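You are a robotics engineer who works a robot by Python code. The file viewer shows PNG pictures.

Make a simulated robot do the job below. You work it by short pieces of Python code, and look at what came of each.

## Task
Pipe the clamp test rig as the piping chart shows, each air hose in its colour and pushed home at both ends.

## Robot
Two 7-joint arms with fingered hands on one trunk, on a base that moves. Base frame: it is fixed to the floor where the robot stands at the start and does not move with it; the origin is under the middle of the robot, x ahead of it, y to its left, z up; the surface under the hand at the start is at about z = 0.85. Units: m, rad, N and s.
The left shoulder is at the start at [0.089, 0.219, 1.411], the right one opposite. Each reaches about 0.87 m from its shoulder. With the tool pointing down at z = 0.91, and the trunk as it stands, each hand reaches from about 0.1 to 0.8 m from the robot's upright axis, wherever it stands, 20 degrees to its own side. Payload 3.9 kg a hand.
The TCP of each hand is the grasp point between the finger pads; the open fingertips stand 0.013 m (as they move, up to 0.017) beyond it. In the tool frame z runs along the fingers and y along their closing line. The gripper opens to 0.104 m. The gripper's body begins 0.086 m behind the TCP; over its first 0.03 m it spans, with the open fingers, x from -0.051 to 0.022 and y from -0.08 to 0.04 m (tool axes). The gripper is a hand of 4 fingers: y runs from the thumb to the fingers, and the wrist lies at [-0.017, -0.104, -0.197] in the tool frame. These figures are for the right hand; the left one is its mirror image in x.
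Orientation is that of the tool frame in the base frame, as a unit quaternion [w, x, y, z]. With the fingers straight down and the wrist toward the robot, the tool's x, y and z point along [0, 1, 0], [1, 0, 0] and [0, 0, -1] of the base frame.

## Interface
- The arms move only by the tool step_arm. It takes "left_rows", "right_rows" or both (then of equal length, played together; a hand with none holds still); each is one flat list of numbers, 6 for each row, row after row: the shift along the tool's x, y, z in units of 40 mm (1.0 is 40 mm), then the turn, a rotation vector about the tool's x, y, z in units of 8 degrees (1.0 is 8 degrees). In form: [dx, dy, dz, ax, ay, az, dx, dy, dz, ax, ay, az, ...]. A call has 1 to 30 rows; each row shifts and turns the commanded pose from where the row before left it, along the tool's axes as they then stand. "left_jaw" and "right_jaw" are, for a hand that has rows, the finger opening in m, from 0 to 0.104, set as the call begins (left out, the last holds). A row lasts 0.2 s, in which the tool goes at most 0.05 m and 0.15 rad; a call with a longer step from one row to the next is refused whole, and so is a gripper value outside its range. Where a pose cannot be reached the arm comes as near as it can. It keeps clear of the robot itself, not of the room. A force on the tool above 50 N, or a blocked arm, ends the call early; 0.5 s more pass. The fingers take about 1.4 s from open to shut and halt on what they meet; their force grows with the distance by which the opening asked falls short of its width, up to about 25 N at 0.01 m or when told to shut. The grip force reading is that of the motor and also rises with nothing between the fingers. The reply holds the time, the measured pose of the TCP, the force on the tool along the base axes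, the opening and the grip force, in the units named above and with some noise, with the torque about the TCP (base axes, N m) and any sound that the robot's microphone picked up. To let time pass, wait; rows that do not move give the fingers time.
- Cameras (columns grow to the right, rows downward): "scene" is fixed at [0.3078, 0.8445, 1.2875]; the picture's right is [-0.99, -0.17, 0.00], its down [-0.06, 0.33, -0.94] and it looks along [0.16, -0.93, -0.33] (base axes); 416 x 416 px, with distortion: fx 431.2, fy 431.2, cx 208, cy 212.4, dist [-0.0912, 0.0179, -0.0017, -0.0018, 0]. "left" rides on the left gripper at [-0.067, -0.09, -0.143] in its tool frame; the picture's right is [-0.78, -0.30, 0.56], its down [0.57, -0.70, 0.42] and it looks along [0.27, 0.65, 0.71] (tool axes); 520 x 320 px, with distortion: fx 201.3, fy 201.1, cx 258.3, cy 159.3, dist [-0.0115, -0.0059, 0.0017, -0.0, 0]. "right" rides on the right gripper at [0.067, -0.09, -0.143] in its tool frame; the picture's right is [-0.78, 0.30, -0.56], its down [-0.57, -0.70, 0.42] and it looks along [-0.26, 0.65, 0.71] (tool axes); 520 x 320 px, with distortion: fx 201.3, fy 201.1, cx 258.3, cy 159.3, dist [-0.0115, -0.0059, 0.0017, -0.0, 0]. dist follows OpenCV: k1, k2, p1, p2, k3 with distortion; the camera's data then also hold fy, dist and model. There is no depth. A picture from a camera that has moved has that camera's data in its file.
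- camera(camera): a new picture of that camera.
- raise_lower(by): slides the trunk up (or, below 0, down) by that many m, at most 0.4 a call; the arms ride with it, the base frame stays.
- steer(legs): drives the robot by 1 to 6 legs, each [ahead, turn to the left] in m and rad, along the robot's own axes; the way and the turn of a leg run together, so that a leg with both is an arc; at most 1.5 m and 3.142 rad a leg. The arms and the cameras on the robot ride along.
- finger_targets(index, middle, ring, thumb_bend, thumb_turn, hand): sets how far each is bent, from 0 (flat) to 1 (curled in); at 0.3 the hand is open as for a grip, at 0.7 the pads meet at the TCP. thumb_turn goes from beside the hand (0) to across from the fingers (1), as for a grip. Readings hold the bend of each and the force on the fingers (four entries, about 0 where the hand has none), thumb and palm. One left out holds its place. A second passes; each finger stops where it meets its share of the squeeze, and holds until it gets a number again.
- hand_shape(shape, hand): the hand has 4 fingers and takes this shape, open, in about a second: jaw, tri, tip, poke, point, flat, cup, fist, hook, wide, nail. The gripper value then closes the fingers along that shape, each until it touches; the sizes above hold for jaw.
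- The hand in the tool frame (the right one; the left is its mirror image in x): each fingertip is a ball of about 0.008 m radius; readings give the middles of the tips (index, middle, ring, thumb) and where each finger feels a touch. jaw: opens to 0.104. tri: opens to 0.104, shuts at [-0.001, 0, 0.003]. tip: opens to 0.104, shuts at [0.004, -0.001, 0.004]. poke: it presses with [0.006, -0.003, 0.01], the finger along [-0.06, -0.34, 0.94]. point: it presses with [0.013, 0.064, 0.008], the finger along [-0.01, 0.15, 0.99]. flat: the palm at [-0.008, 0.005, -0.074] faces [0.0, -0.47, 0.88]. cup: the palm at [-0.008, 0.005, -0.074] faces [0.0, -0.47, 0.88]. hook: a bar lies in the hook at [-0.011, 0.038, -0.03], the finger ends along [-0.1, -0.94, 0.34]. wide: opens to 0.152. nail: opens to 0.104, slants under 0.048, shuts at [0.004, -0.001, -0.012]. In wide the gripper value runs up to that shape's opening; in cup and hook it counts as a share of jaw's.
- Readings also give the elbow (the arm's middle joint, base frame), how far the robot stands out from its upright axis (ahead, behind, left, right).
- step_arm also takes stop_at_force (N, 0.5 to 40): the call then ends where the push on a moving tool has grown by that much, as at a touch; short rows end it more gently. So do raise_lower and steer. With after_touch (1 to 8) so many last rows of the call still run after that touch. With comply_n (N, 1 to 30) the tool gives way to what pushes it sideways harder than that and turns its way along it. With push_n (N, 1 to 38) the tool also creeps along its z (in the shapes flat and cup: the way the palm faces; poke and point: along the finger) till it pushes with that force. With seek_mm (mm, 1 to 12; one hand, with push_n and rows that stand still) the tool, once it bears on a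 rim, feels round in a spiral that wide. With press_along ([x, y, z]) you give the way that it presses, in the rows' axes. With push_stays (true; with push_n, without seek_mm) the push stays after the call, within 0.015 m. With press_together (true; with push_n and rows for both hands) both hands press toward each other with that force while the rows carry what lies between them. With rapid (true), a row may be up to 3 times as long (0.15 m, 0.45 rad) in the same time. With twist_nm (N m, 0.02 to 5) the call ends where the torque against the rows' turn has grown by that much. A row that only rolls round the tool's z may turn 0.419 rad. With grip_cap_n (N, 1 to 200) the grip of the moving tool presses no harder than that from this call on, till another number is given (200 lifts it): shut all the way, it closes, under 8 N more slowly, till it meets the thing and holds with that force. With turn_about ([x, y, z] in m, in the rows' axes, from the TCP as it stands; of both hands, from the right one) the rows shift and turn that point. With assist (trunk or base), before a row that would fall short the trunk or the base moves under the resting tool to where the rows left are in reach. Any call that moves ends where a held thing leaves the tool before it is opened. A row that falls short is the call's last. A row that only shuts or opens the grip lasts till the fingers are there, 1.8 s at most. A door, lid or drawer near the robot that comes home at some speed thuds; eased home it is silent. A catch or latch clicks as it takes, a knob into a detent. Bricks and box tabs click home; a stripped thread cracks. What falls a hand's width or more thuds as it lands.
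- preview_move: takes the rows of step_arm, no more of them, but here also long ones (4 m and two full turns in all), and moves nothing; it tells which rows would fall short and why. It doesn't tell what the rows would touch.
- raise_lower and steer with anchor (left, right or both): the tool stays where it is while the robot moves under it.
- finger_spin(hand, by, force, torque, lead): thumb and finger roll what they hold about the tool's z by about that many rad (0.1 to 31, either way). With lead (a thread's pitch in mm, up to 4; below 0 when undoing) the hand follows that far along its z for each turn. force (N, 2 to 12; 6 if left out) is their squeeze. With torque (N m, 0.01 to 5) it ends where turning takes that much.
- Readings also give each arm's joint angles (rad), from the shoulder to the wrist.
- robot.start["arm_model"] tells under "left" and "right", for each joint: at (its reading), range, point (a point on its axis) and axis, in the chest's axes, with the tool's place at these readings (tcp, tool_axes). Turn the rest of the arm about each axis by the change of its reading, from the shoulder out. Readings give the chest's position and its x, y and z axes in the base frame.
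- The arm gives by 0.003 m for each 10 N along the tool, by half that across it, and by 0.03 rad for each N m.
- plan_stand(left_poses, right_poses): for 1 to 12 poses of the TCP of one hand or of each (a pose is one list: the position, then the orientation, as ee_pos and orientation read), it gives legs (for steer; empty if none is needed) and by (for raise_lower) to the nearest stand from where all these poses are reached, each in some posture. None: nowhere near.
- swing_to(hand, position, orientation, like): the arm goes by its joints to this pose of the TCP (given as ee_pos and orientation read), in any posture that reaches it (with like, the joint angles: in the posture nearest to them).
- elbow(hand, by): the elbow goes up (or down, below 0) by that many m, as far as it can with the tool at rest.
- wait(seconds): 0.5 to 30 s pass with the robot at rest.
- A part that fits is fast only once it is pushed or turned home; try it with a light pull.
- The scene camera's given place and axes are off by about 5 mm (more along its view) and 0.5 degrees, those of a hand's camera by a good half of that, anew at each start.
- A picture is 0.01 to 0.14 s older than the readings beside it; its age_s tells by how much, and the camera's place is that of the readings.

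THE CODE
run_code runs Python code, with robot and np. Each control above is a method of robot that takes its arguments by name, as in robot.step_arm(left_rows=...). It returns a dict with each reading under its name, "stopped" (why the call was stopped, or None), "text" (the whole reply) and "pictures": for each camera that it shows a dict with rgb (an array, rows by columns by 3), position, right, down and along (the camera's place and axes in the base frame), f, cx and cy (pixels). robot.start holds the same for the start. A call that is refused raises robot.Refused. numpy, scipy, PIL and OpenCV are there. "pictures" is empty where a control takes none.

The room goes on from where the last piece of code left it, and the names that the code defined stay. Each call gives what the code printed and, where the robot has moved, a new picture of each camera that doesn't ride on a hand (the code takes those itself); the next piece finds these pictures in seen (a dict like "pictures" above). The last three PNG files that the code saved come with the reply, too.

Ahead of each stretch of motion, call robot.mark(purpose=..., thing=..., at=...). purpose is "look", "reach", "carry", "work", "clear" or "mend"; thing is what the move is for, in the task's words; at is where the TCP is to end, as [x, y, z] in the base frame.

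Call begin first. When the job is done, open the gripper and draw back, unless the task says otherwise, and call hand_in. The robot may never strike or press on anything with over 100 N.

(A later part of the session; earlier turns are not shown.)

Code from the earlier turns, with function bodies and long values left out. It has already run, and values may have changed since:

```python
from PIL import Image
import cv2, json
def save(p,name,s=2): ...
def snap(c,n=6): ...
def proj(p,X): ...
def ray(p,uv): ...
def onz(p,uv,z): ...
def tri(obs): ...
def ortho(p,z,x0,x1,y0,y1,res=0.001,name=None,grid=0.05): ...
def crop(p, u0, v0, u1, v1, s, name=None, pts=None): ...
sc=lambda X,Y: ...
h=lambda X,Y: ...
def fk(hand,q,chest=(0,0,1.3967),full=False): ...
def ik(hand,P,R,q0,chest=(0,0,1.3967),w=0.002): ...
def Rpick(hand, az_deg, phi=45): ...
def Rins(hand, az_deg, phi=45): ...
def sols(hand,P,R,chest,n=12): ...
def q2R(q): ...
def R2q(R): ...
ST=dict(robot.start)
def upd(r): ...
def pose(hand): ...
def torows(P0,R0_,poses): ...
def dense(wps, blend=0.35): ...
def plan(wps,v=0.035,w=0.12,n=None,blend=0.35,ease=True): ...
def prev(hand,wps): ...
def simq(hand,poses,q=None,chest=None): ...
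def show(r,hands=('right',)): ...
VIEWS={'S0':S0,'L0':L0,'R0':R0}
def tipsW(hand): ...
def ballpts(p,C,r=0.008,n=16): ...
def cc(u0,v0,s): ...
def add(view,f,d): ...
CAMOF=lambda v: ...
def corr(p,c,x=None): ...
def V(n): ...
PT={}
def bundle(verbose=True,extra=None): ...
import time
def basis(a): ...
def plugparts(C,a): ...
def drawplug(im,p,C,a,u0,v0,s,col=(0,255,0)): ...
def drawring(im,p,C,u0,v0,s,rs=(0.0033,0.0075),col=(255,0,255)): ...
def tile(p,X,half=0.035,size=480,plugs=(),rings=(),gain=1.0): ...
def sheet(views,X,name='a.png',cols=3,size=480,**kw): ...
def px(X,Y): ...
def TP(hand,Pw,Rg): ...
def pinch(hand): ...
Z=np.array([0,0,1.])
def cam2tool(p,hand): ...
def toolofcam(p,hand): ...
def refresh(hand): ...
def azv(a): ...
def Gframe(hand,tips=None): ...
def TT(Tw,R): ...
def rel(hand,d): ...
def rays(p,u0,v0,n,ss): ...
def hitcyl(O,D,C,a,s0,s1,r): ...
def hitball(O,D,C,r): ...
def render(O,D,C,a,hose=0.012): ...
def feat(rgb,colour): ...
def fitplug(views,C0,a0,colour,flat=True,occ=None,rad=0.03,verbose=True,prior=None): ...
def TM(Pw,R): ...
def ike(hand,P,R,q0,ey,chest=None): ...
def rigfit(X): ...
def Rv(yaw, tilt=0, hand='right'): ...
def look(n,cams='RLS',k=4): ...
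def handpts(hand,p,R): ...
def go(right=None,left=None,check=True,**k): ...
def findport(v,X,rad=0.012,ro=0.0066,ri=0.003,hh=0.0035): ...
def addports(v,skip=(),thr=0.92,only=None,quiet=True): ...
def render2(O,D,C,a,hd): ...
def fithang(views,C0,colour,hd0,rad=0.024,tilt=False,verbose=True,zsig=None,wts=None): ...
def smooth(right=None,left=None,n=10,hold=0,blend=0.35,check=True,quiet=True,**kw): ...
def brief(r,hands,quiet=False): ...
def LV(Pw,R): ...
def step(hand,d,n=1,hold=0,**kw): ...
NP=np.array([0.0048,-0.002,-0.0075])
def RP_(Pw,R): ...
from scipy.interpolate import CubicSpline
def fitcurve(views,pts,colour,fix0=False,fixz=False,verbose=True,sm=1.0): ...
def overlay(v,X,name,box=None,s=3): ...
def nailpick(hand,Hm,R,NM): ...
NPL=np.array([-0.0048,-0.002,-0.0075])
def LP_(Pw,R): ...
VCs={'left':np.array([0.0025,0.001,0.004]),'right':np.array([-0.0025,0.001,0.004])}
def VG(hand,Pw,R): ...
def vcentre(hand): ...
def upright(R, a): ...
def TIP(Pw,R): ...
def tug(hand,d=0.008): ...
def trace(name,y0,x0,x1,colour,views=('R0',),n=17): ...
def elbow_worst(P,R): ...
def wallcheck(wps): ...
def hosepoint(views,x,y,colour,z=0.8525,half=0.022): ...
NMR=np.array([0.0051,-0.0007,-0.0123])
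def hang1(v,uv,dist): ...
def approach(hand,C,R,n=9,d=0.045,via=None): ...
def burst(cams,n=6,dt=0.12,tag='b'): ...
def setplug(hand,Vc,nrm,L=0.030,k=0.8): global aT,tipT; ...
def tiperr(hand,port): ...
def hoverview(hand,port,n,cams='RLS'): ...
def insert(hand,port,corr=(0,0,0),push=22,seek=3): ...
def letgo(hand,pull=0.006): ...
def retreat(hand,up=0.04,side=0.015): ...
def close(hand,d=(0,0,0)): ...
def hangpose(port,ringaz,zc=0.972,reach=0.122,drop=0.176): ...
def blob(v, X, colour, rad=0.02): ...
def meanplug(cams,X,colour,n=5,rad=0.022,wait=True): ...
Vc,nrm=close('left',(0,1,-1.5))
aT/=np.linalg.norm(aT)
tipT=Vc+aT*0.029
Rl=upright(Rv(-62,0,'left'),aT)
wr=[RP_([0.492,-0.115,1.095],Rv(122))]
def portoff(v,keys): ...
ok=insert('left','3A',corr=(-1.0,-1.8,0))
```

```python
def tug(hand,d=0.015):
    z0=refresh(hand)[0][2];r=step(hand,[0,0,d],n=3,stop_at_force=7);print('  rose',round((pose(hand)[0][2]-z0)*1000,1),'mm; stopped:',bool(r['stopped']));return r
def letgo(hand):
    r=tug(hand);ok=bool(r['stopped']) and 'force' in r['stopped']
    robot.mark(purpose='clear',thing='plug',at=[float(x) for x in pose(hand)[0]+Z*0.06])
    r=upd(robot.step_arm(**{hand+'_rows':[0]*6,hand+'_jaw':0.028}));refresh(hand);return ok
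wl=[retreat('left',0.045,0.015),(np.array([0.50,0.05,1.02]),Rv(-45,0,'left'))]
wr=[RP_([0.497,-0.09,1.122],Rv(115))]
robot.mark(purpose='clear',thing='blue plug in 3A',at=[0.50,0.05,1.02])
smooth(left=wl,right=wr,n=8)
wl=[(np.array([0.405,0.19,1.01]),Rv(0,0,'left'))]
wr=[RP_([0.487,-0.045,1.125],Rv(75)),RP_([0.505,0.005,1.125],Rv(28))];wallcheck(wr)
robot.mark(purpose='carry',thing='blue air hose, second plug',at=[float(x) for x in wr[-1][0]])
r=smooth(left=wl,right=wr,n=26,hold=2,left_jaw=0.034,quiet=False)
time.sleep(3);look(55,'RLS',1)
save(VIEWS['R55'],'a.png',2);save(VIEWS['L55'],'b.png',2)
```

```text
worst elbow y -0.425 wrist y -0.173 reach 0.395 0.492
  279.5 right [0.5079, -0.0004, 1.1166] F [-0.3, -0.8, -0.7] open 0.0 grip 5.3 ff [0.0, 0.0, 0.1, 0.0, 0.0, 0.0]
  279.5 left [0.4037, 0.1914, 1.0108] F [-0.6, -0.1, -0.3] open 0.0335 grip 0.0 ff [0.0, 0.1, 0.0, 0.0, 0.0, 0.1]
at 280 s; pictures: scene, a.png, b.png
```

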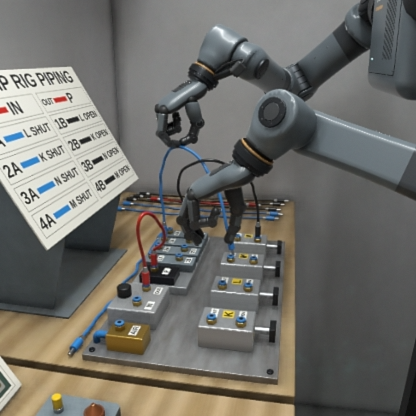

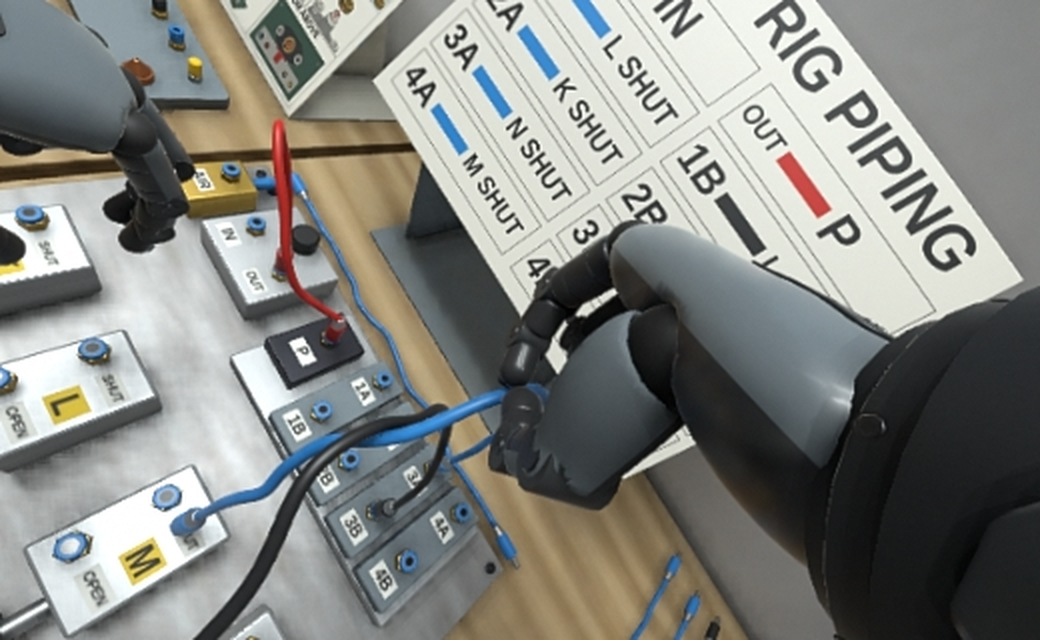

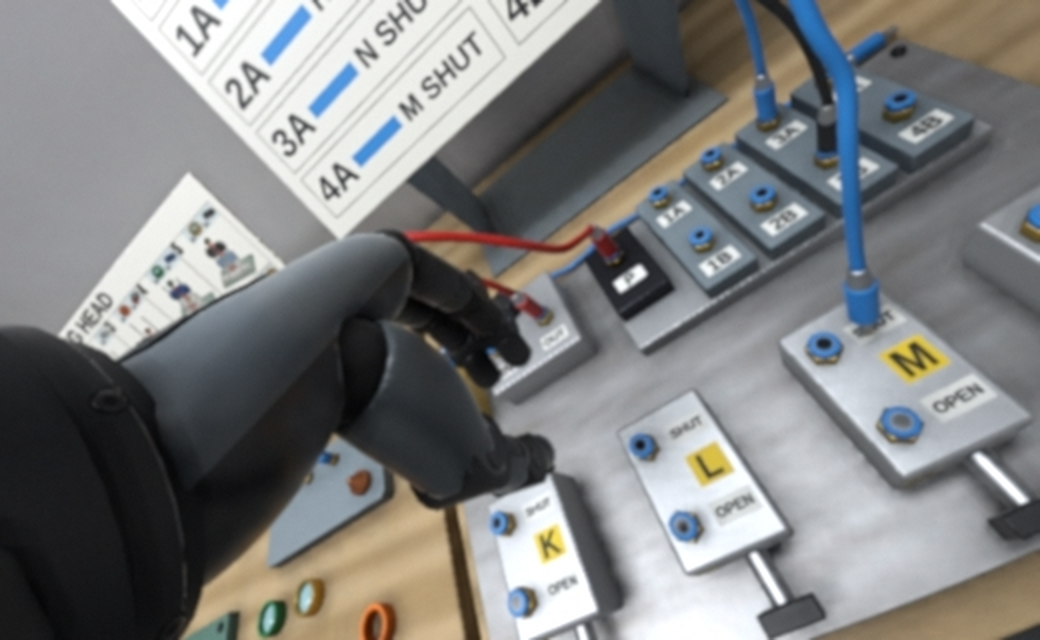

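```python
X,e=tri([(V('R55'),(184/2-.25,524/2-.25)),(V('L55'),(863/2-.25,304/2-.25)),(V('S55'),(232,248))]);print(X,e)
CA,aA=fithang(['R55','L55'],X,'blue',[0.3,-0.15,0.93],tilt=True,rad=0.018)
sheet(['R55','L55','S55'],CA,plugs=[(CA,aA)],size=400,half=0.035,gain=1.2,name='b.png')
```

```text
[0.3902 0.0378 0.9237] [array([0.3, 0.4]), array([1. , 2.7]), array([-1.1, -0.7])]
hang [0.3927 0.0383 0.9327] [-0.2569  0.0753 -0.9635] [ 0.37 -0.07  0.93] cost 59.8
at 280 s; pictures: b.png
```

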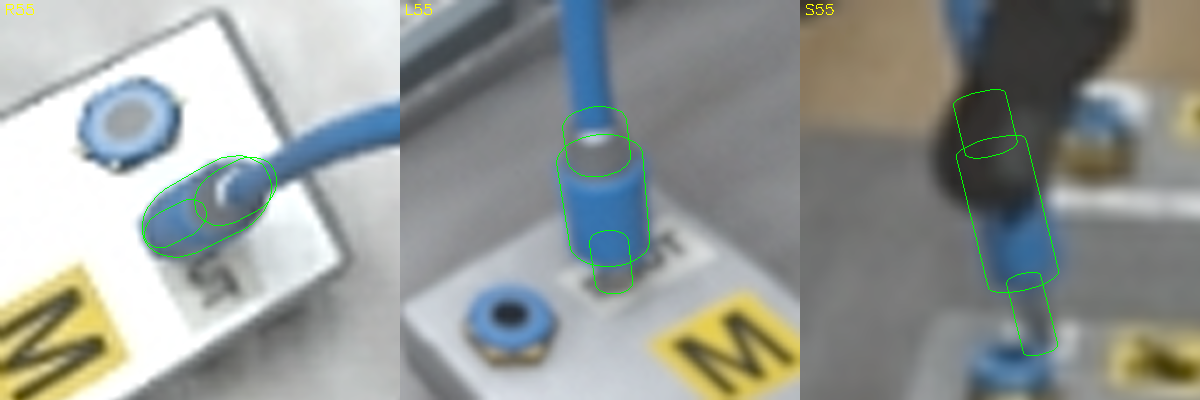

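```python
Rl=Rv(35,-8,'left')
approach('left',CA+Z*0.001,Rl,n=11)
look(56,'RLS',1)
P,R=pose('left');print('plug in tool',R.T@(CA-P),R.T@aA)
sheet(['R56','L56','S56'],CA,plugs=[(CA,aA)],size=450,half=0.04,gain=1.5)
```

```text
err left [-1.5 -2.5  0.5] [ 0.2  0.1 -0.1]
plug in tool [0.0043 0.0037 0.0083] [ 0.3375 -0.1681  0.9262]
at 283 s; pictures: scene, a.png
```

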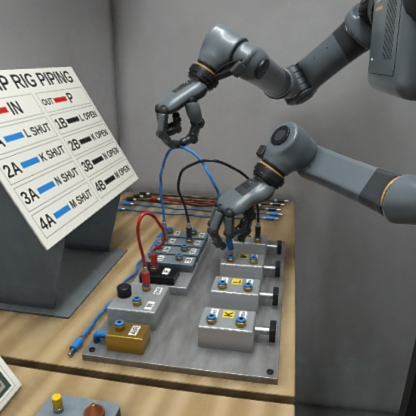

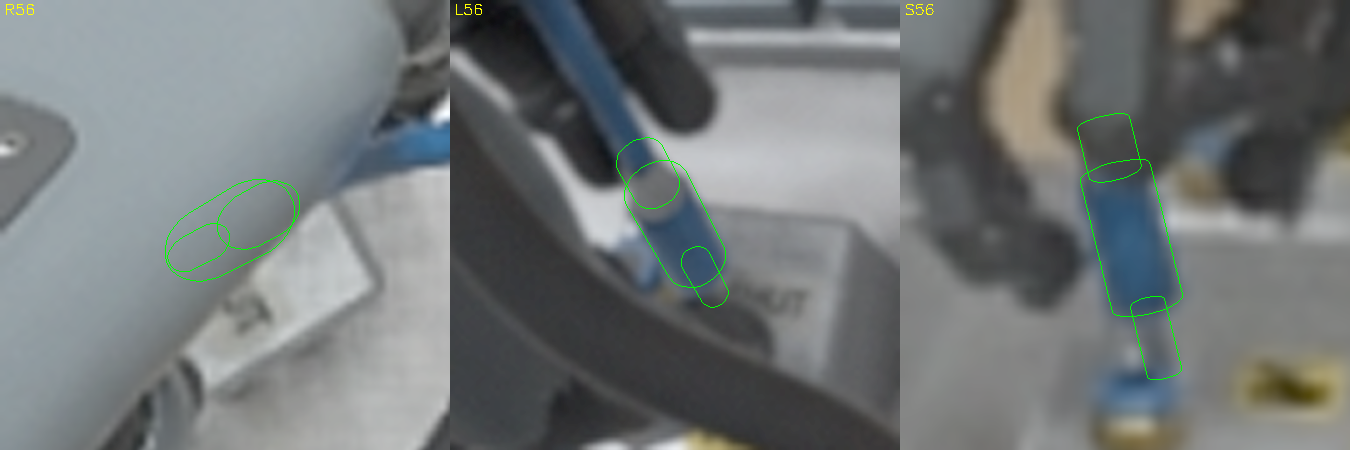

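```python
Vc,nrm=close('left',(1.5,2.0,-1));setplug('left',Vc,nrm,L=0.028,k=0.9)
Rl=upright(Rv(-30,0,'left'),aT)
wl=[TIP(np.array([0.393,0.03,0.93]),upright(Rv(15,0,'left'),aT)),TIP(PT['NS']+[0.004,0.025,0.02],upright(Rv(-25,0,'left'),aT)),TIP(PT['NS']+Z*0.006,Rl)]
wr=[RP_([0.495,-0.025,1.11],Rv(45)),RP_([0.478,-0.06,1.085],Rv(70))];wallcheck(wr)
for a,b in zip(plan([pose('left')]+wl,n=5),plan([pose('right')]+wr,n=5)):
    pin=b[0]+b[1]@NP;print(np.linalg.norm(pin-(a[0]+a[1]@(tipT-aT*0.046))).round(3),np.linalg.norm(pin-PT['3A']-Z*0.0335).round(3),end=' | ')
robot.mark(purpose='carry',thing='blue plug to N SHUT',at=[float(x) for x in TIP(PT['NS'],Rl)[0]])
r=smooth(left=wl,right=wr,n=18,hold=2,quiet=False)
Vc=vcentre('left');tipT=Vc+aT*0.028;print(Vc)
hoverview('left','NS',57);portoff('L57',['NS','MS','4B'])
```

```text
286.7 left [0.394, 0.0373, 0.9386] F [-0.5, -0.4, -0.6] open 0.0052 grip 17.5 ff [7.6, 10.8, 0.1, 0.0, 15.1, 0.1]
  V [0.0031 0.0011 0.0024] normal [-0.0419 -0.1008  0.994 ]
  worst elbow y -0.437 wrist y -0.163 reach 0.391 0.413
0.195 0.184 | 0.176 0.176 | 0.161 0.168 | 0.146 0.163 | 0.15 0.161 |   290.9 right [0.4818, -0.0572, 1.0776] F [-0.7, 0.1, 1.2] open 0.0 grip 4.9 ff [0.0, 0.1, 0.0, 0.0, 0.0, 0.0]
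  290.9 left [0.386, -0.0504, 0.9503] F [0.4, 0.6, -0.2] open 0.0038 grip 17.6 ff [8.0, 13.0, 0.0, 0.0, 14.6, 0.0]
[0.0041 0.0014 0.0027]
tip-port mm [0.8 1.6 4.5]
   NS q 0.726 px [1.8 0.3] mm [-2.2 -0.8]
   MS q 0.964 px [1.3 0.9] mm [-1.9 -0.8]
   4B q 0.0 px [-3. -3.] mm [10.4 -1.7]
at 291 s; pictures: scene, a.png
```

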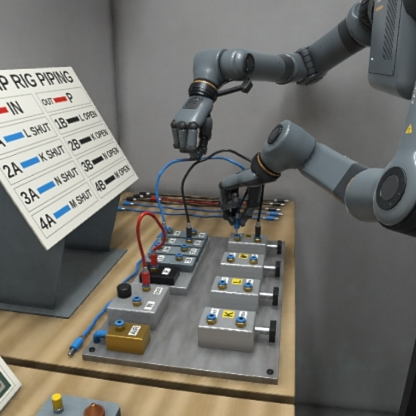

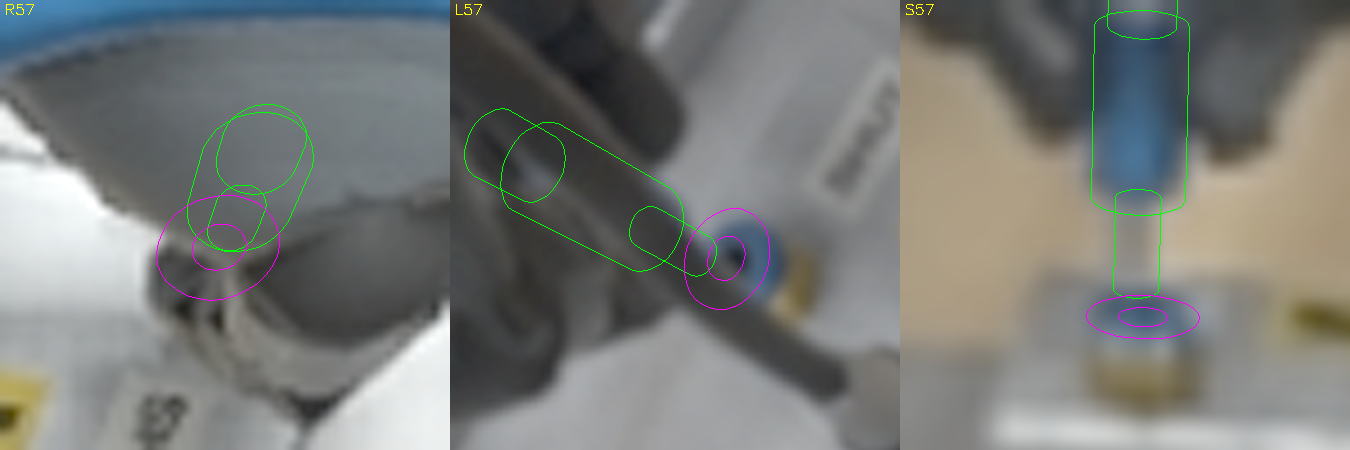

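```python
ok=insert('left','NS',corr=(1.3,0.3,0))
if ok: print('held',letgo('left'))
look(58,'LS',2)
sheet(['L58','S58'],PT['NS']+Z*0.012,plugs=[(PT['NS']+Z*0.0125,-Z)],rings=[PT['NS']],size=450,half=0.03,gain=1.6)
save(VIEWS['L58'],'b.png',1.5);crop(VIEWS['S58'],140,110,320,260,5,'c.png')
```

```text
tip-port mm [ 0.  -2.   1.4]
  >> ['the left tool went since the first touch: [-0.0002, 0.003, -0.0045]']
  308.6 left [0.3845, -0.051, 0.9389] F [0.7, -1.9, 7.2] open 0.0002 grip 25.8 ff [20.1, 23.5, 0.1, 0.0, 22.7, 0.0]
  dt 17.0 tip-port mm [ 0.5  0.7 -5.6]
at 309 s; pictures: scene, a.png, b.png, c.png
```

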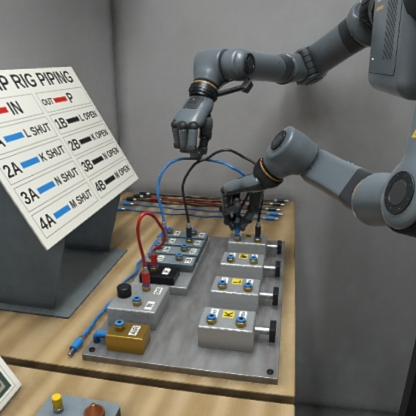

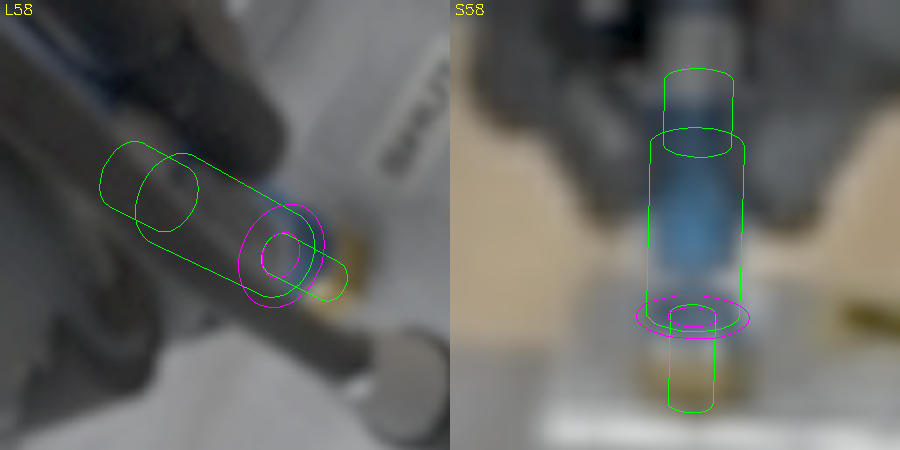

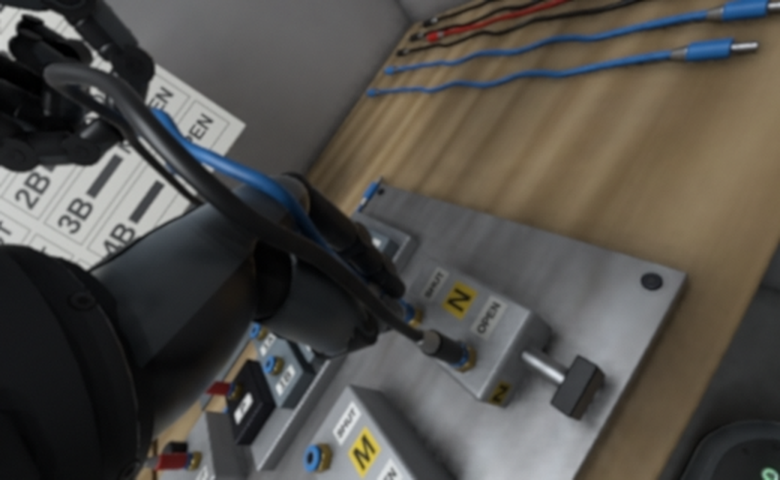

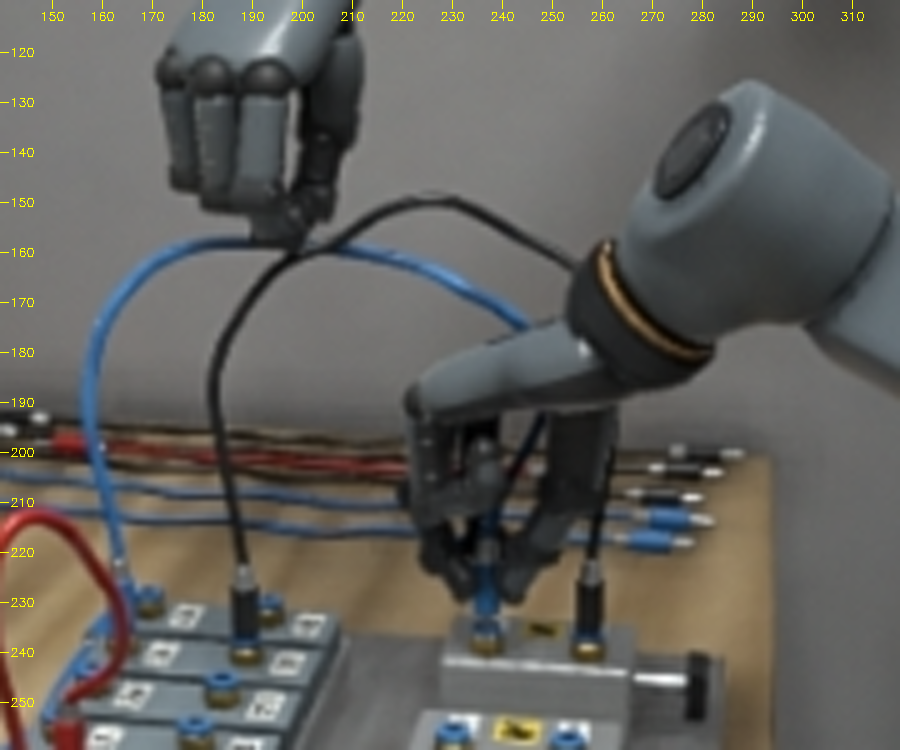

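```python
def pushon(hand,port,F=22,n=10):
    t0=ST['t'];r=upd(robot.step_arm(**{hand+'_rows':[0]*6*n},push_n=F,press_along=[float(x) for x in aT]));brief(r,(hand,))
    e=tiperr(hand,port);print('  dt',round(r['t']-t0,1),'tip-port mm',(e*1000).round(1));return 'snap' in r['text']
ok=pushon('left','NS')
look(59,'LS',2)
sheet(['L59','S59'],PT['NS']+Z*0.012,plugs=[(PT['NS']+Z*0.0125,-Z)],rings=[PT['NS']],size=450,half=0.03,gain=1.6)
```

```text
310.8 left [0.3831, -0.0508, 0.9361] F [-0.4, 1.9, 21.9] open 0.0003 grip 24.9 ff [20.5, 25.9, 0.0, 0.0, 27.4, 0.1]
  dt 2.2 tip-port mm [ 0.8  2.2 -8.8]
at 311 s; pictures: scene, a.png
```

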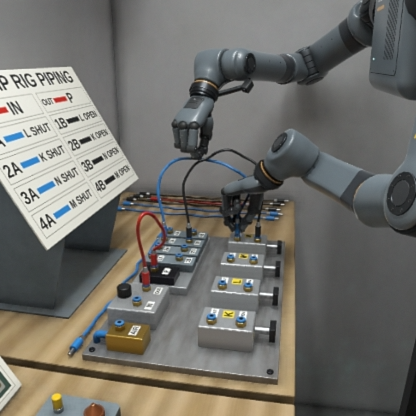

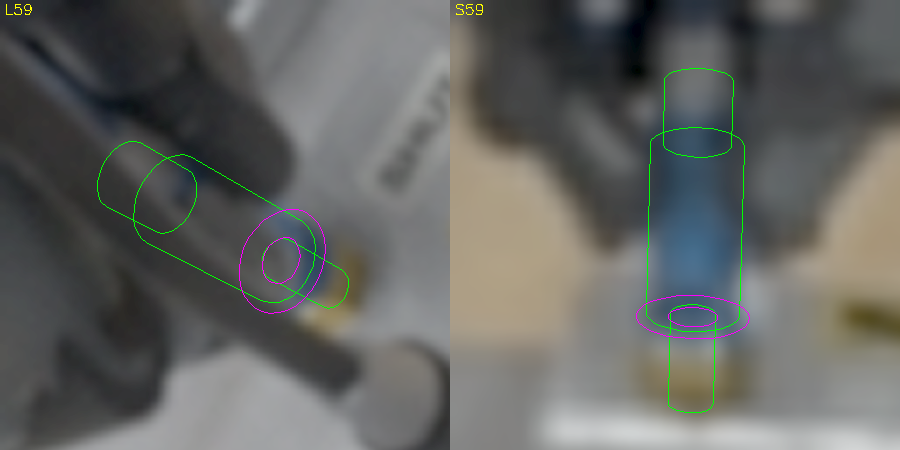

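```python
ok=pushon('left','NS',F=28,n=10)
look(60,'LS',2)
sheet(['L60','S60'],PT['NS']+Z*0.012,plugs=[(PT['NS']+Z*0.0125,-Z)],rings=[PT['NS']],size=450,half=0.03,gain=1.6)
```

```text
>> ['heard: snap']
  313.0 left [0.3842, -0.0509, 0.9317] F [-1.2, 2.0, 28.4] open 0.0004 grip 24.7 ff [21.1, 27.8, 0.0, 0.1, 30.1, 0.0]
  dt 2.2 tip-port mm [  0.8   2.4 -14.6]
at 313 s; pictures: scene, a.png
```

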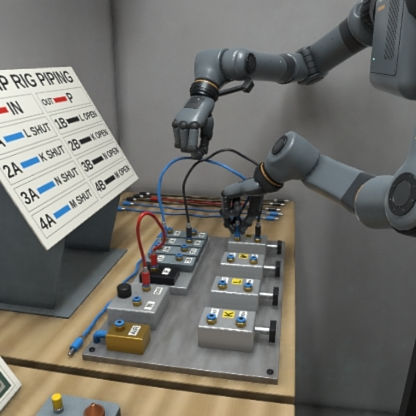

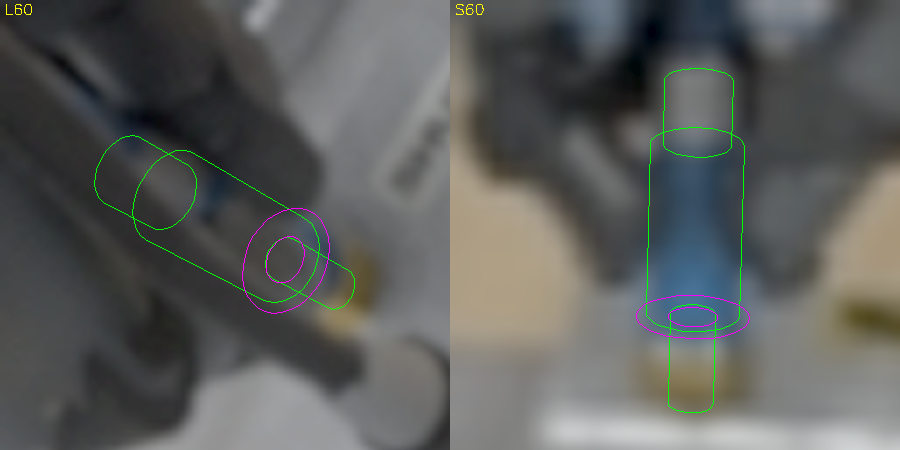

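```python
r=step('left',[0,0,0.004],hold=2)
```

```text
313.7 left [0.3843, -0.0508, 0.932] F [0.7, -0.9, 17.8] open 0.0001 grip 25.7 ff [22.8, 26.7, 0.0, 0.0, 26.9, 0.0]
at 314 s; pictures: scene
```

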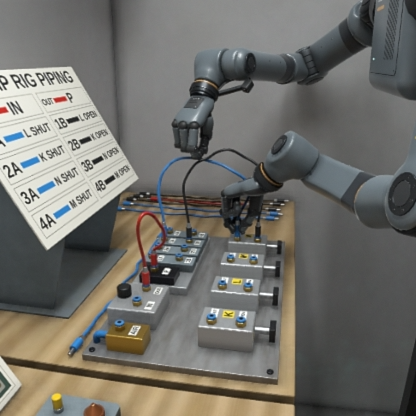

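```python
def tug(hand):
    F0=max(0,ST[hand+'_force'][2]);z0=refresh(hand)[0][2];n=int(np.ceil((F0+6)/1.0/4))
    r=step(hand,[0,0,0.004*n],n=n,stop_at_force=float(min(F0+4,38)));print('  rose',round((pose(hand)[0][2]-z0)*1000,1),'mm; stopped:',bool(r['stopped']));return r
print('held',letgo('left'))
Hh,az=hosepoint(['R50'],0.468,-0.332,'blue');print(Hh,az)
Rn=Rv(80,0);Hm=np.array([Hh[0],Hh[1],0.8585])
robot.mark(purpose='clear',thing='blue air hose',at=[0.50,-0.10,1.13])
r=upd(robot.step_arm(right_rows=[0]*6,right_jaw=0.022));refresh('right')
P,R=pose('right')
wp=[(P+[0.012,-0.005,0.04],R),(np.array([0.55,-0.18,1.09]),Rv(85)),(np.array([0.52,-0.29,0.94]),Rv(85)),(Hm+Z*0.025-Rn@NMR,Rn)]
wallcheck(wp)
robot.mark(purpose='reach',thing='blue air hose, near its front end',at=[float(x) for x in Hm-Rn@NMR])
Pl,Rl=pose('left')
r=smooth(right=wp,left=[(Pl+Z*0.025+Rl[:,0]*0.025,Rl),(np.array([0.42,0.07,1.03]),Rv(-35,0,'left'))],n=22,hold=1,right_jaw=0.014,quiet=False)
look(61,'RLS',2);print(ST['right_joint angles'],ST['right_elbow'],tipsW('right')[[0,3]])
ortho(V('R61'),0.8525,0.40,0.52,-0.39,-0.27,0.00025,'a.png',grid=0.01);save(VIEWS['L61'],'b.png',1.5)
```

```text
>> ['heard: pop']
  315.4 left [0.3836, -0.0499, 0.9458] F [-0.5, -0.7, 0.4] open 0.0 grip 19.5 ff [20.4, 24.1, 0.0, 0.0, 22.8, 0.1]
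  rose 14.1 mm; stopped: False
held False
[ 0.4679 -0.3329  0.8525] -1.5194393354472808
  worst elbow y -0.458 wrist y -0.438 reach 0.412 0.562
  ELBOW near wall 0.527
  323.9 right [0.4731, -0.3321, 0.8718] F [0.2, 0.8, -0.8] open 0.0142 grip 0.1 ff [0.0, 0.1, 0.0, 0.0, 0.0, 0.1]
  323.9 left [0.42, 0.0724, 1.0286] F [-0.5, 0.6, -0.1] open 0.031 grip 0.1 ff [0.0, 0.0, 0.0, 0.0, 0.1, 0.0]
[0.307, 1.012, -0.693, 1.4, 1.782, -0.983, -1.445] [0.1681, -0.4535, 1.2497] [[ 0.4672 -0.3174  0.8832]
 [ 0.4693 -0.3488  0.8854]]
at 324 s; pictures: scene, a.png, b.png
```

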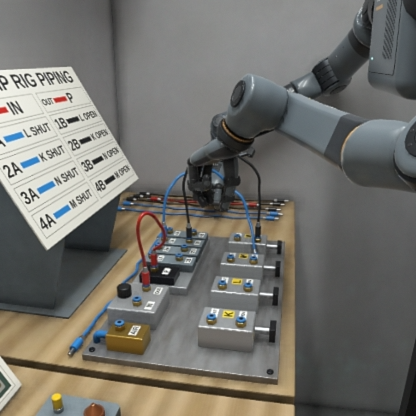

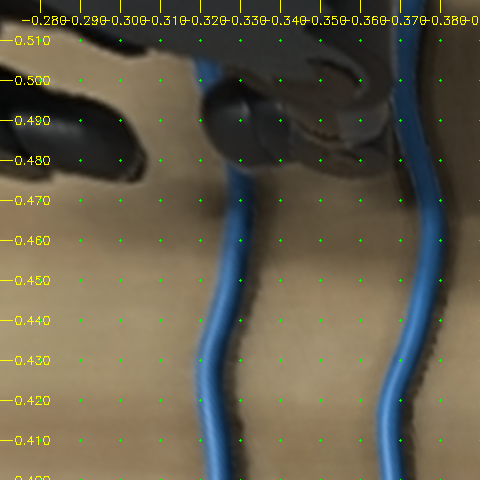

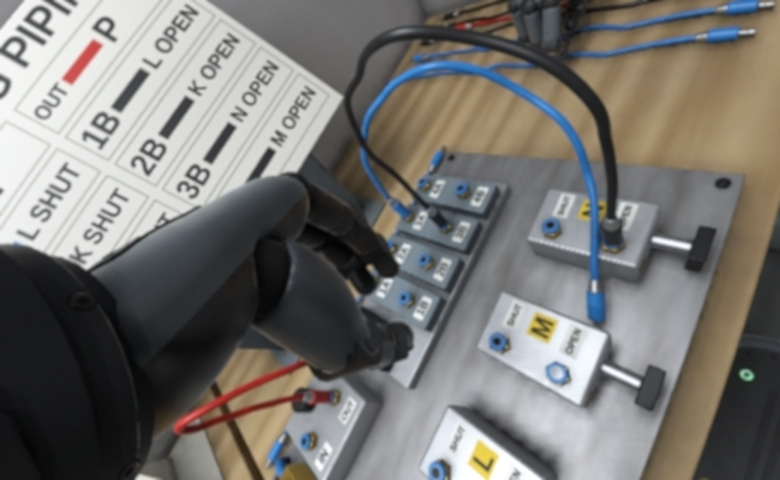

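```python
look(62,'LS',2)
X,e=tri([(V('L62'),(596/1.5-.17,304/1.5-.17)),(V('S62'),(254,260))]);print(X,e)
CA,aA=fithang(['L62','S62'],X,'blue',[0.2,-0.1,0.97],tilt=True,rad=0.016)
sheet(['L62','S62'],CA,plugs=[(CA,aA)],size=550,half=0.05,gain=1.2,name='b.png')
```

```text
[ 0.3423 -0.0064  0.8769] [array([-1.4, -0.5]), array([0.7, 0.1])]
hang [0.3366 0.0039 0.9087] [-0.0581  0.0663 -0.9961] [ 0.16 -0.17  0.97] cost 154.4
at 324 s; pictures: b.png
```

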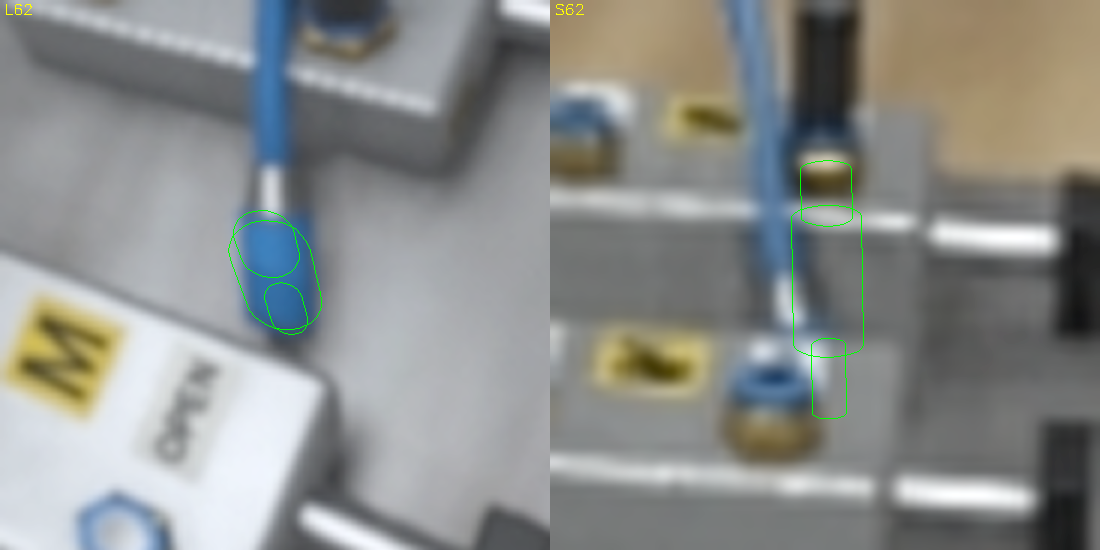

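```python
J,e=tri([(V('L62'),px(272,165)[1]),(V('S62'),px(785,278)[1])]);print('junction',J,e)
tip=onz(V('L62'),px(285,345)[1],0.866);print('tip',tip,np.linalg.norm(tip-J))
J3=PT['3A']+Z*0.0335
X,s=fitcurve(['L62','S62'],[J3,[0.562,-0.036,1.0],[0.54,-0.045,1.05],[0.48,-0.05,1.07],[0.42,-0.045,1.05],[0.375,-0.035,1.0],[0.357,-0.025,0.95],J],'blue',fix0=True)
Xk,sk=fitcurve(['L62','S62'],[PT['3B']+Z*0.0335,[0.505,-0.03,1.0],[0.495,-0.03,1.06],[0.45,-0.035,1.09],[0.40,-0.04,1.09],[0.355,-0.045,1.06],[0.34,-0.05,1.0],PT['NO']+Z*0.0335],'black',fix0=True)
overlay('L62',np.vstack([X,Xk]),'a.png',s=3);overlay('S62',np.vstack([X,Xk]),'b.png',s=5)
```

```text
junction [ 0.3453 -0.02    0.898 ] [array([-0.1, -0. ]), array([0., 0.])]
tip [0.3363 0.0073 0.866 ] 0.04296949420655465
[[ 0.5512 -0.0306  0.9445]
 [ 0.5483 -0.0413  0.9977]
 [ 0.5282 -0.0541  1.0344]
 [ 0.4799 -0.0583  1.0626]
 [ 0.4208 -0.0519  1.0471]
 [ 0.3744 -0.0408  0.9991]
 [ 0.3498 -0.0351  0.9509]
 [ 0.35   -0.0314  0.8964]] length 0.397
[[ 0.4932 -0.0294  0.9446]
 [ 0.499  -0.0302  1.    ]
 [ 0.4871 -0.0245  1.0555]
 [ 0.4512 -0.0318  1.0949]
 [ 0.3981 -0.0504  1.0999]
 [ 0.3529 -0.0558  1.0625]
 [ 0.3398 -0.0523  1.0003]
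 [ 0.342  -0.0534  0.9483]] length 0.403
at 324 s; pictures: a.png, b.png
```

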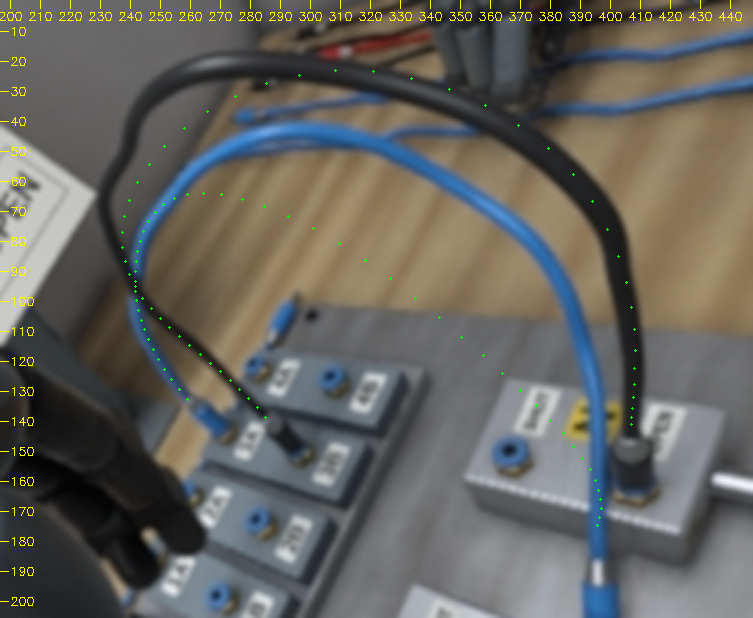

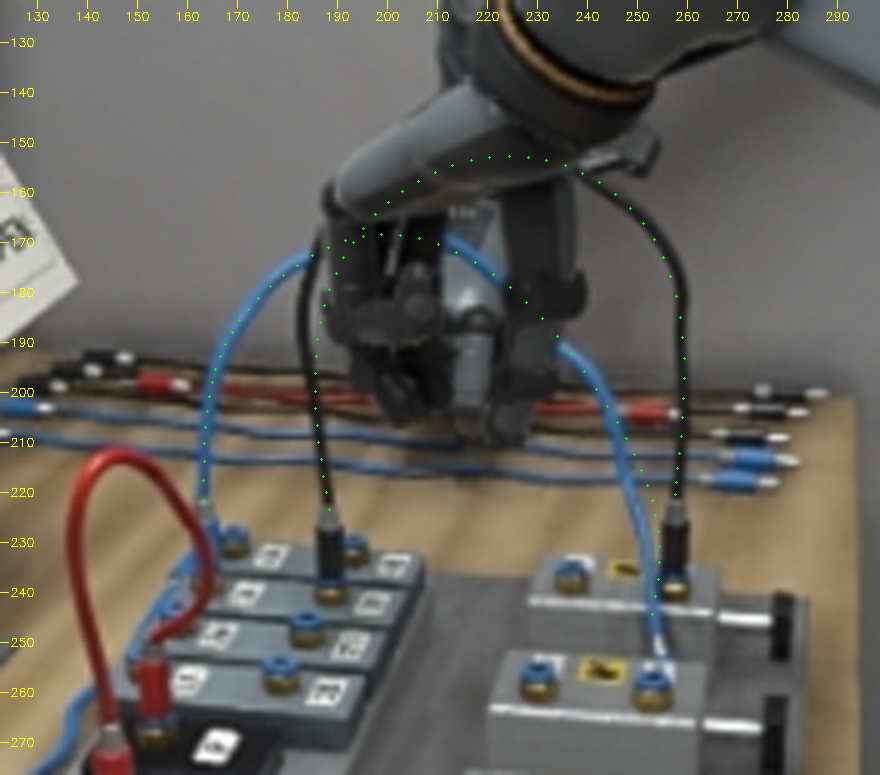

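```python
Rn=Rv(90)
wp=[(np.array([0.52,-0.28,0.95]),Rv(85)),(np.array([0.53,-0.17,1.10]),Rv(95)),RP_([0.48,-0.095,1.105],Rn)];wallcheck(wp)
robot.mark(purpose='mend',thing='blue air hose, top of its arch',at=[0.48,-0.085,1.05])
r=smooth(right=wp,n=16,hold=1,right_jaw=0.022,quiet=False)
look(63,'RLS',2)
save(VIEWS['R63'],'a.png',2);save(VIEWS['L63'],'b.png',2)
```

```text
worst elbow y -0.457 wrist y -0.435 reach 0.442 0.56
  ELBOW near wall 0.511
  327.5 right [0.4859, -0.0909, 1.0967] F [0.5, 0.0, -0.5] open 0.0219 grip 0.1 ff [0.1, 0.0, 0.0, 0.1, 0.0, 0.0]
at 328 s; pictures: scene, a.png, b.png
```

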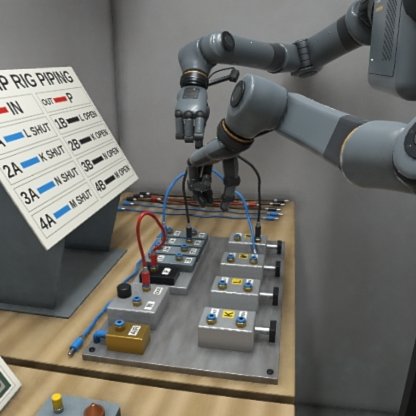

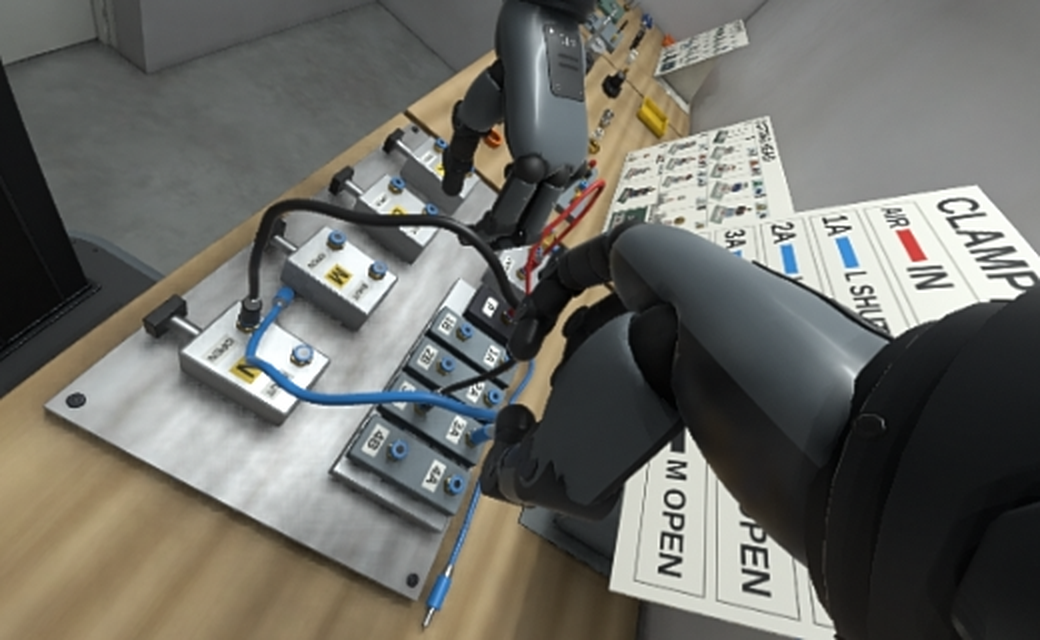

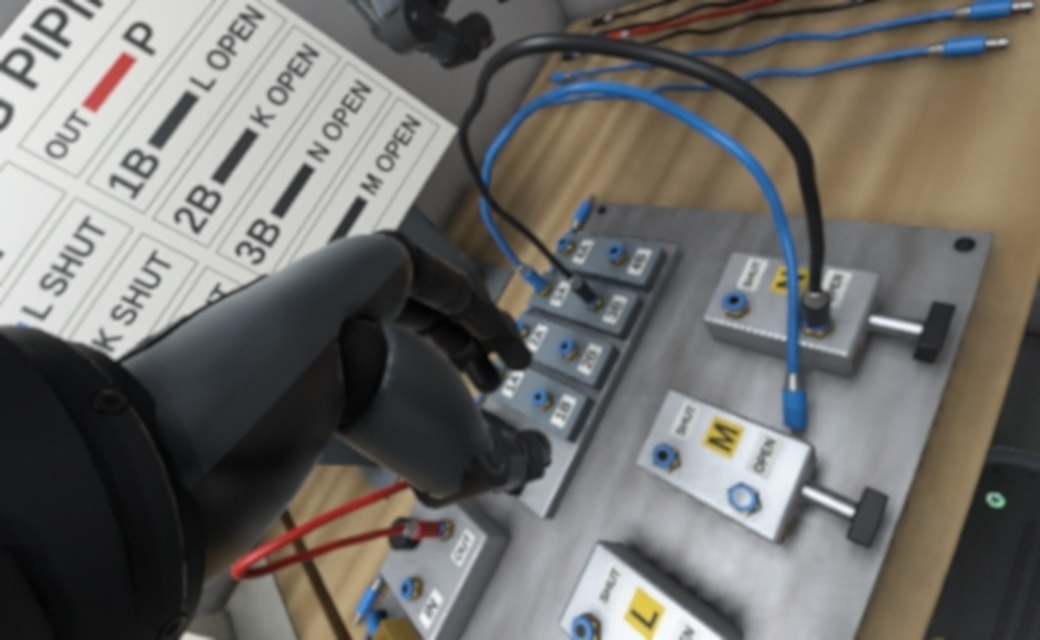

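```python
def matchcurve(v1,pts1,v2,poly2,s=2):
    p1,p2=V(v1),V(v2);poly=np.array(poly2,float)/s-0.25;t=np.linspace(0,1,len(poly));D=CubicSpline(t,poly)(np.linspace(0,1,150));out=[]
    for q in np.array(pts1,float)/s-0.25:
        c=[tri([(p1,q),(p2,d)]) for d in D];err=np.array([np.linalg.norm(np.ravel(e)) for X,e in c])
        loc=[i for i in range(1,149) if err[i]<=err[i-1] and err[i]<=err[i+1] and err[i]<3]
        out.append([(c[i][0].round(4).tolist(),i) for i in loc]);print(q,out[-1])
    return out
o=matchcurve('R63',[(256,345),(290,392),(340,400),(400,396),(450,403),(490,415)],'L63',[(490,170),(520,115),(570,92),(620,93),(680,117),(740,155),(775,200),(792,260),(795,320),(793,372)])
```

```text
[127.75 172.25] [([0.3679, -0.0853, 0.9729], 100), ([0.3673, -0.0846, 0.9709], 101), ([0.3633, -0.0786, 0.9535], 109), ([0.3623, -0.077, 0.9488], 111), ([0.3619, -0.0761, 0.9464], 112), ([0.3605, -0.0734, 0.939], 115), ([0.3601, -0.0725, 0.9365], 116), ([0.3558, -0.0618, 0.9081], 127)]
[144.75 195.75] [([0.4027, -0.1073, 0.9994], 75)]
[169.75 199.75] [([0.426, -0.1059, 1.024], 61)]
[199.75 197.75] [([0.4482, -0.0971, 1.0474], 44)]
[224.75 201.25] [([0.4712, -0.0895, 1.055], 29)]
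[244.75 207.25] [([0.4958, -0.0814, 1.0531], 17)]
at 328 s; pictures: none, as the robot has not moved
```

```python
X,s=fitcurve(['R63','L63'],[[0.426,-0.1059,1.024],[0.4482,-0.0971,1.0474],[0.4712,-0.0895,1.055],[0.4958,-0.0814,1.0531],[0.518,-0.072,1.042]],'blue',sm=0.2)
i=np.argmin(abs(X[:,0]-0.487));Hh=X[i];print(Hh,X[i+15]-X[i-15])
Rn=Rv(92);NMR=np.array([0.005,-0.0012,-0.0123])
r=smooth(right=[(Hh+Z*0.025-Rn@NMR,Rn),(Hh+Z*0.001-Rn@NMR,Rn)],n=6,hold=2)
look(64,'RL',2);T=tipsW('right');print(T[[0,3]])
im=[]
for v in('R64','L64'):
    t,(u0,v0,s_)=tile(V(v),Hh,size=550,half=0.045,gain=1.4)
    for u,w in proj(V(v),X[::6]): cv2.circle(t,(int((u-u0+.5)*s_),int((w-v0+.5)*s_)),2,(0,255,0),-1)
    for c in(T[0],T[3]):
        for u,w in ballpts(V(v),c): cv2.circle(t,(int((u-u0+.5)*s_),int((w-v0+.5)*s_)),1,(255,255,0),-1)
    im.append(t)
Image.fromarray(np.hstack(im)).save('a.png')
```

```text
[[ 0.4248 -0.1075  1.0258]
 [ 0.4478 -0.098   1.0484]
 [ 0.4714 -0.0903  1.0556]
 [ 0.4954 -0.0813  1.0521]
 [ 0.5172 -0.0692  1.0429]] length 0.113
[ 0.4872 -0.0847  1.0542] [ 0.0145  0.0056 -0.003 ]
[[ 0.4849 -0.067   1.0568]
 [ 0.4944 -0.1057  1.0571]]
at 329 s; pictures: scene, a.png
```

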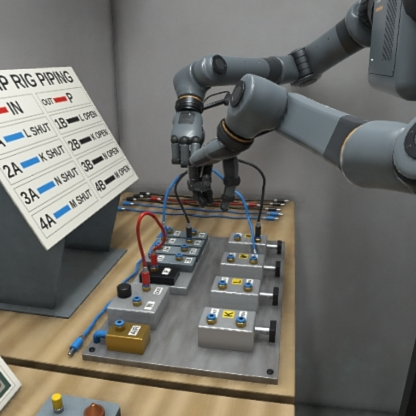

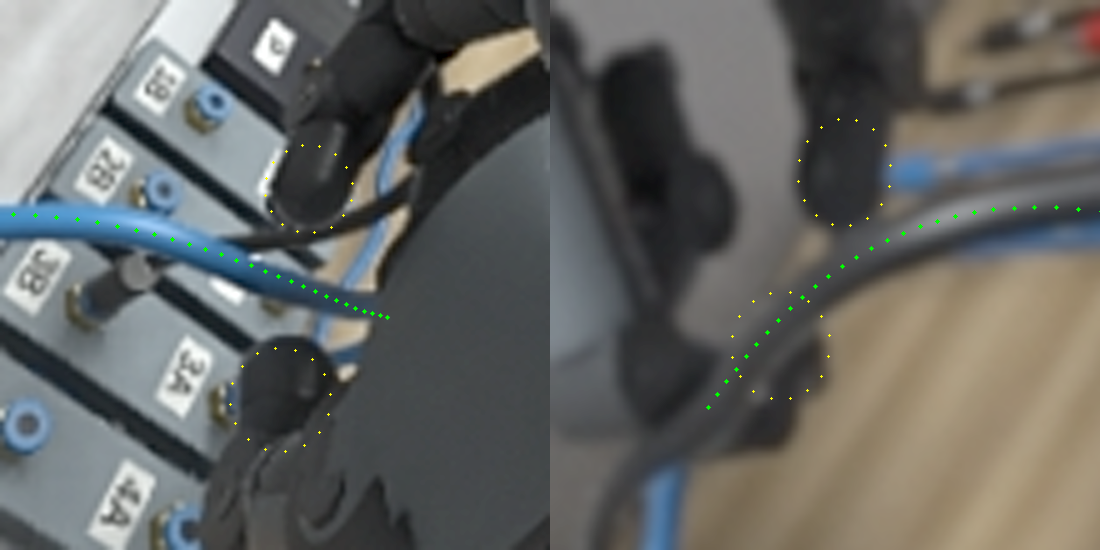

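```python
import inspect, time
look(65,'RLS',4)
save(VIEWS['S65'],'a.png',2.5);save(VIEWS['R65'],'b.png',2);save(VIEWS['L65'],'c.png',2)
print(pose('right')[0],pose('left')[0],ST['chest position'],ST['right_joint angles'],ST['left_joint angles'])
print(NP,NMR,NPL,VCs, tipsW('right'))
```

```text
[ 0.494  -0.085   1.0443] [0.4202 0.0724 1.0283] [0.0005, 0.0003, 1.3958] [0.66, 0.923, -0.853, 1.913, 1.517, -1.093, -0.742] [0.185, 0.873, -0.901, 2.325, 0.293, -1.101, 0.623]
[ 0.0048 -0.002  -0.0075] [ 0.005  -0.0012 -0.0123] [-0.0048 -0.002  -0.0075] {'left': array([0.0025, 0.001 , 0.004 ]), 'right': array([-0.0025,  0.001 ,  0.004 ])} [[ 0.4849 -0.067   1.0568]
 [ 0.5059 -0.0886  1.0903]
 [ 0.5248 -0.0923  1.0979]
 [ 0.4944 -0.1057  1.0571]]
at 329 s; pictures: a.png, b.png, c.png
```

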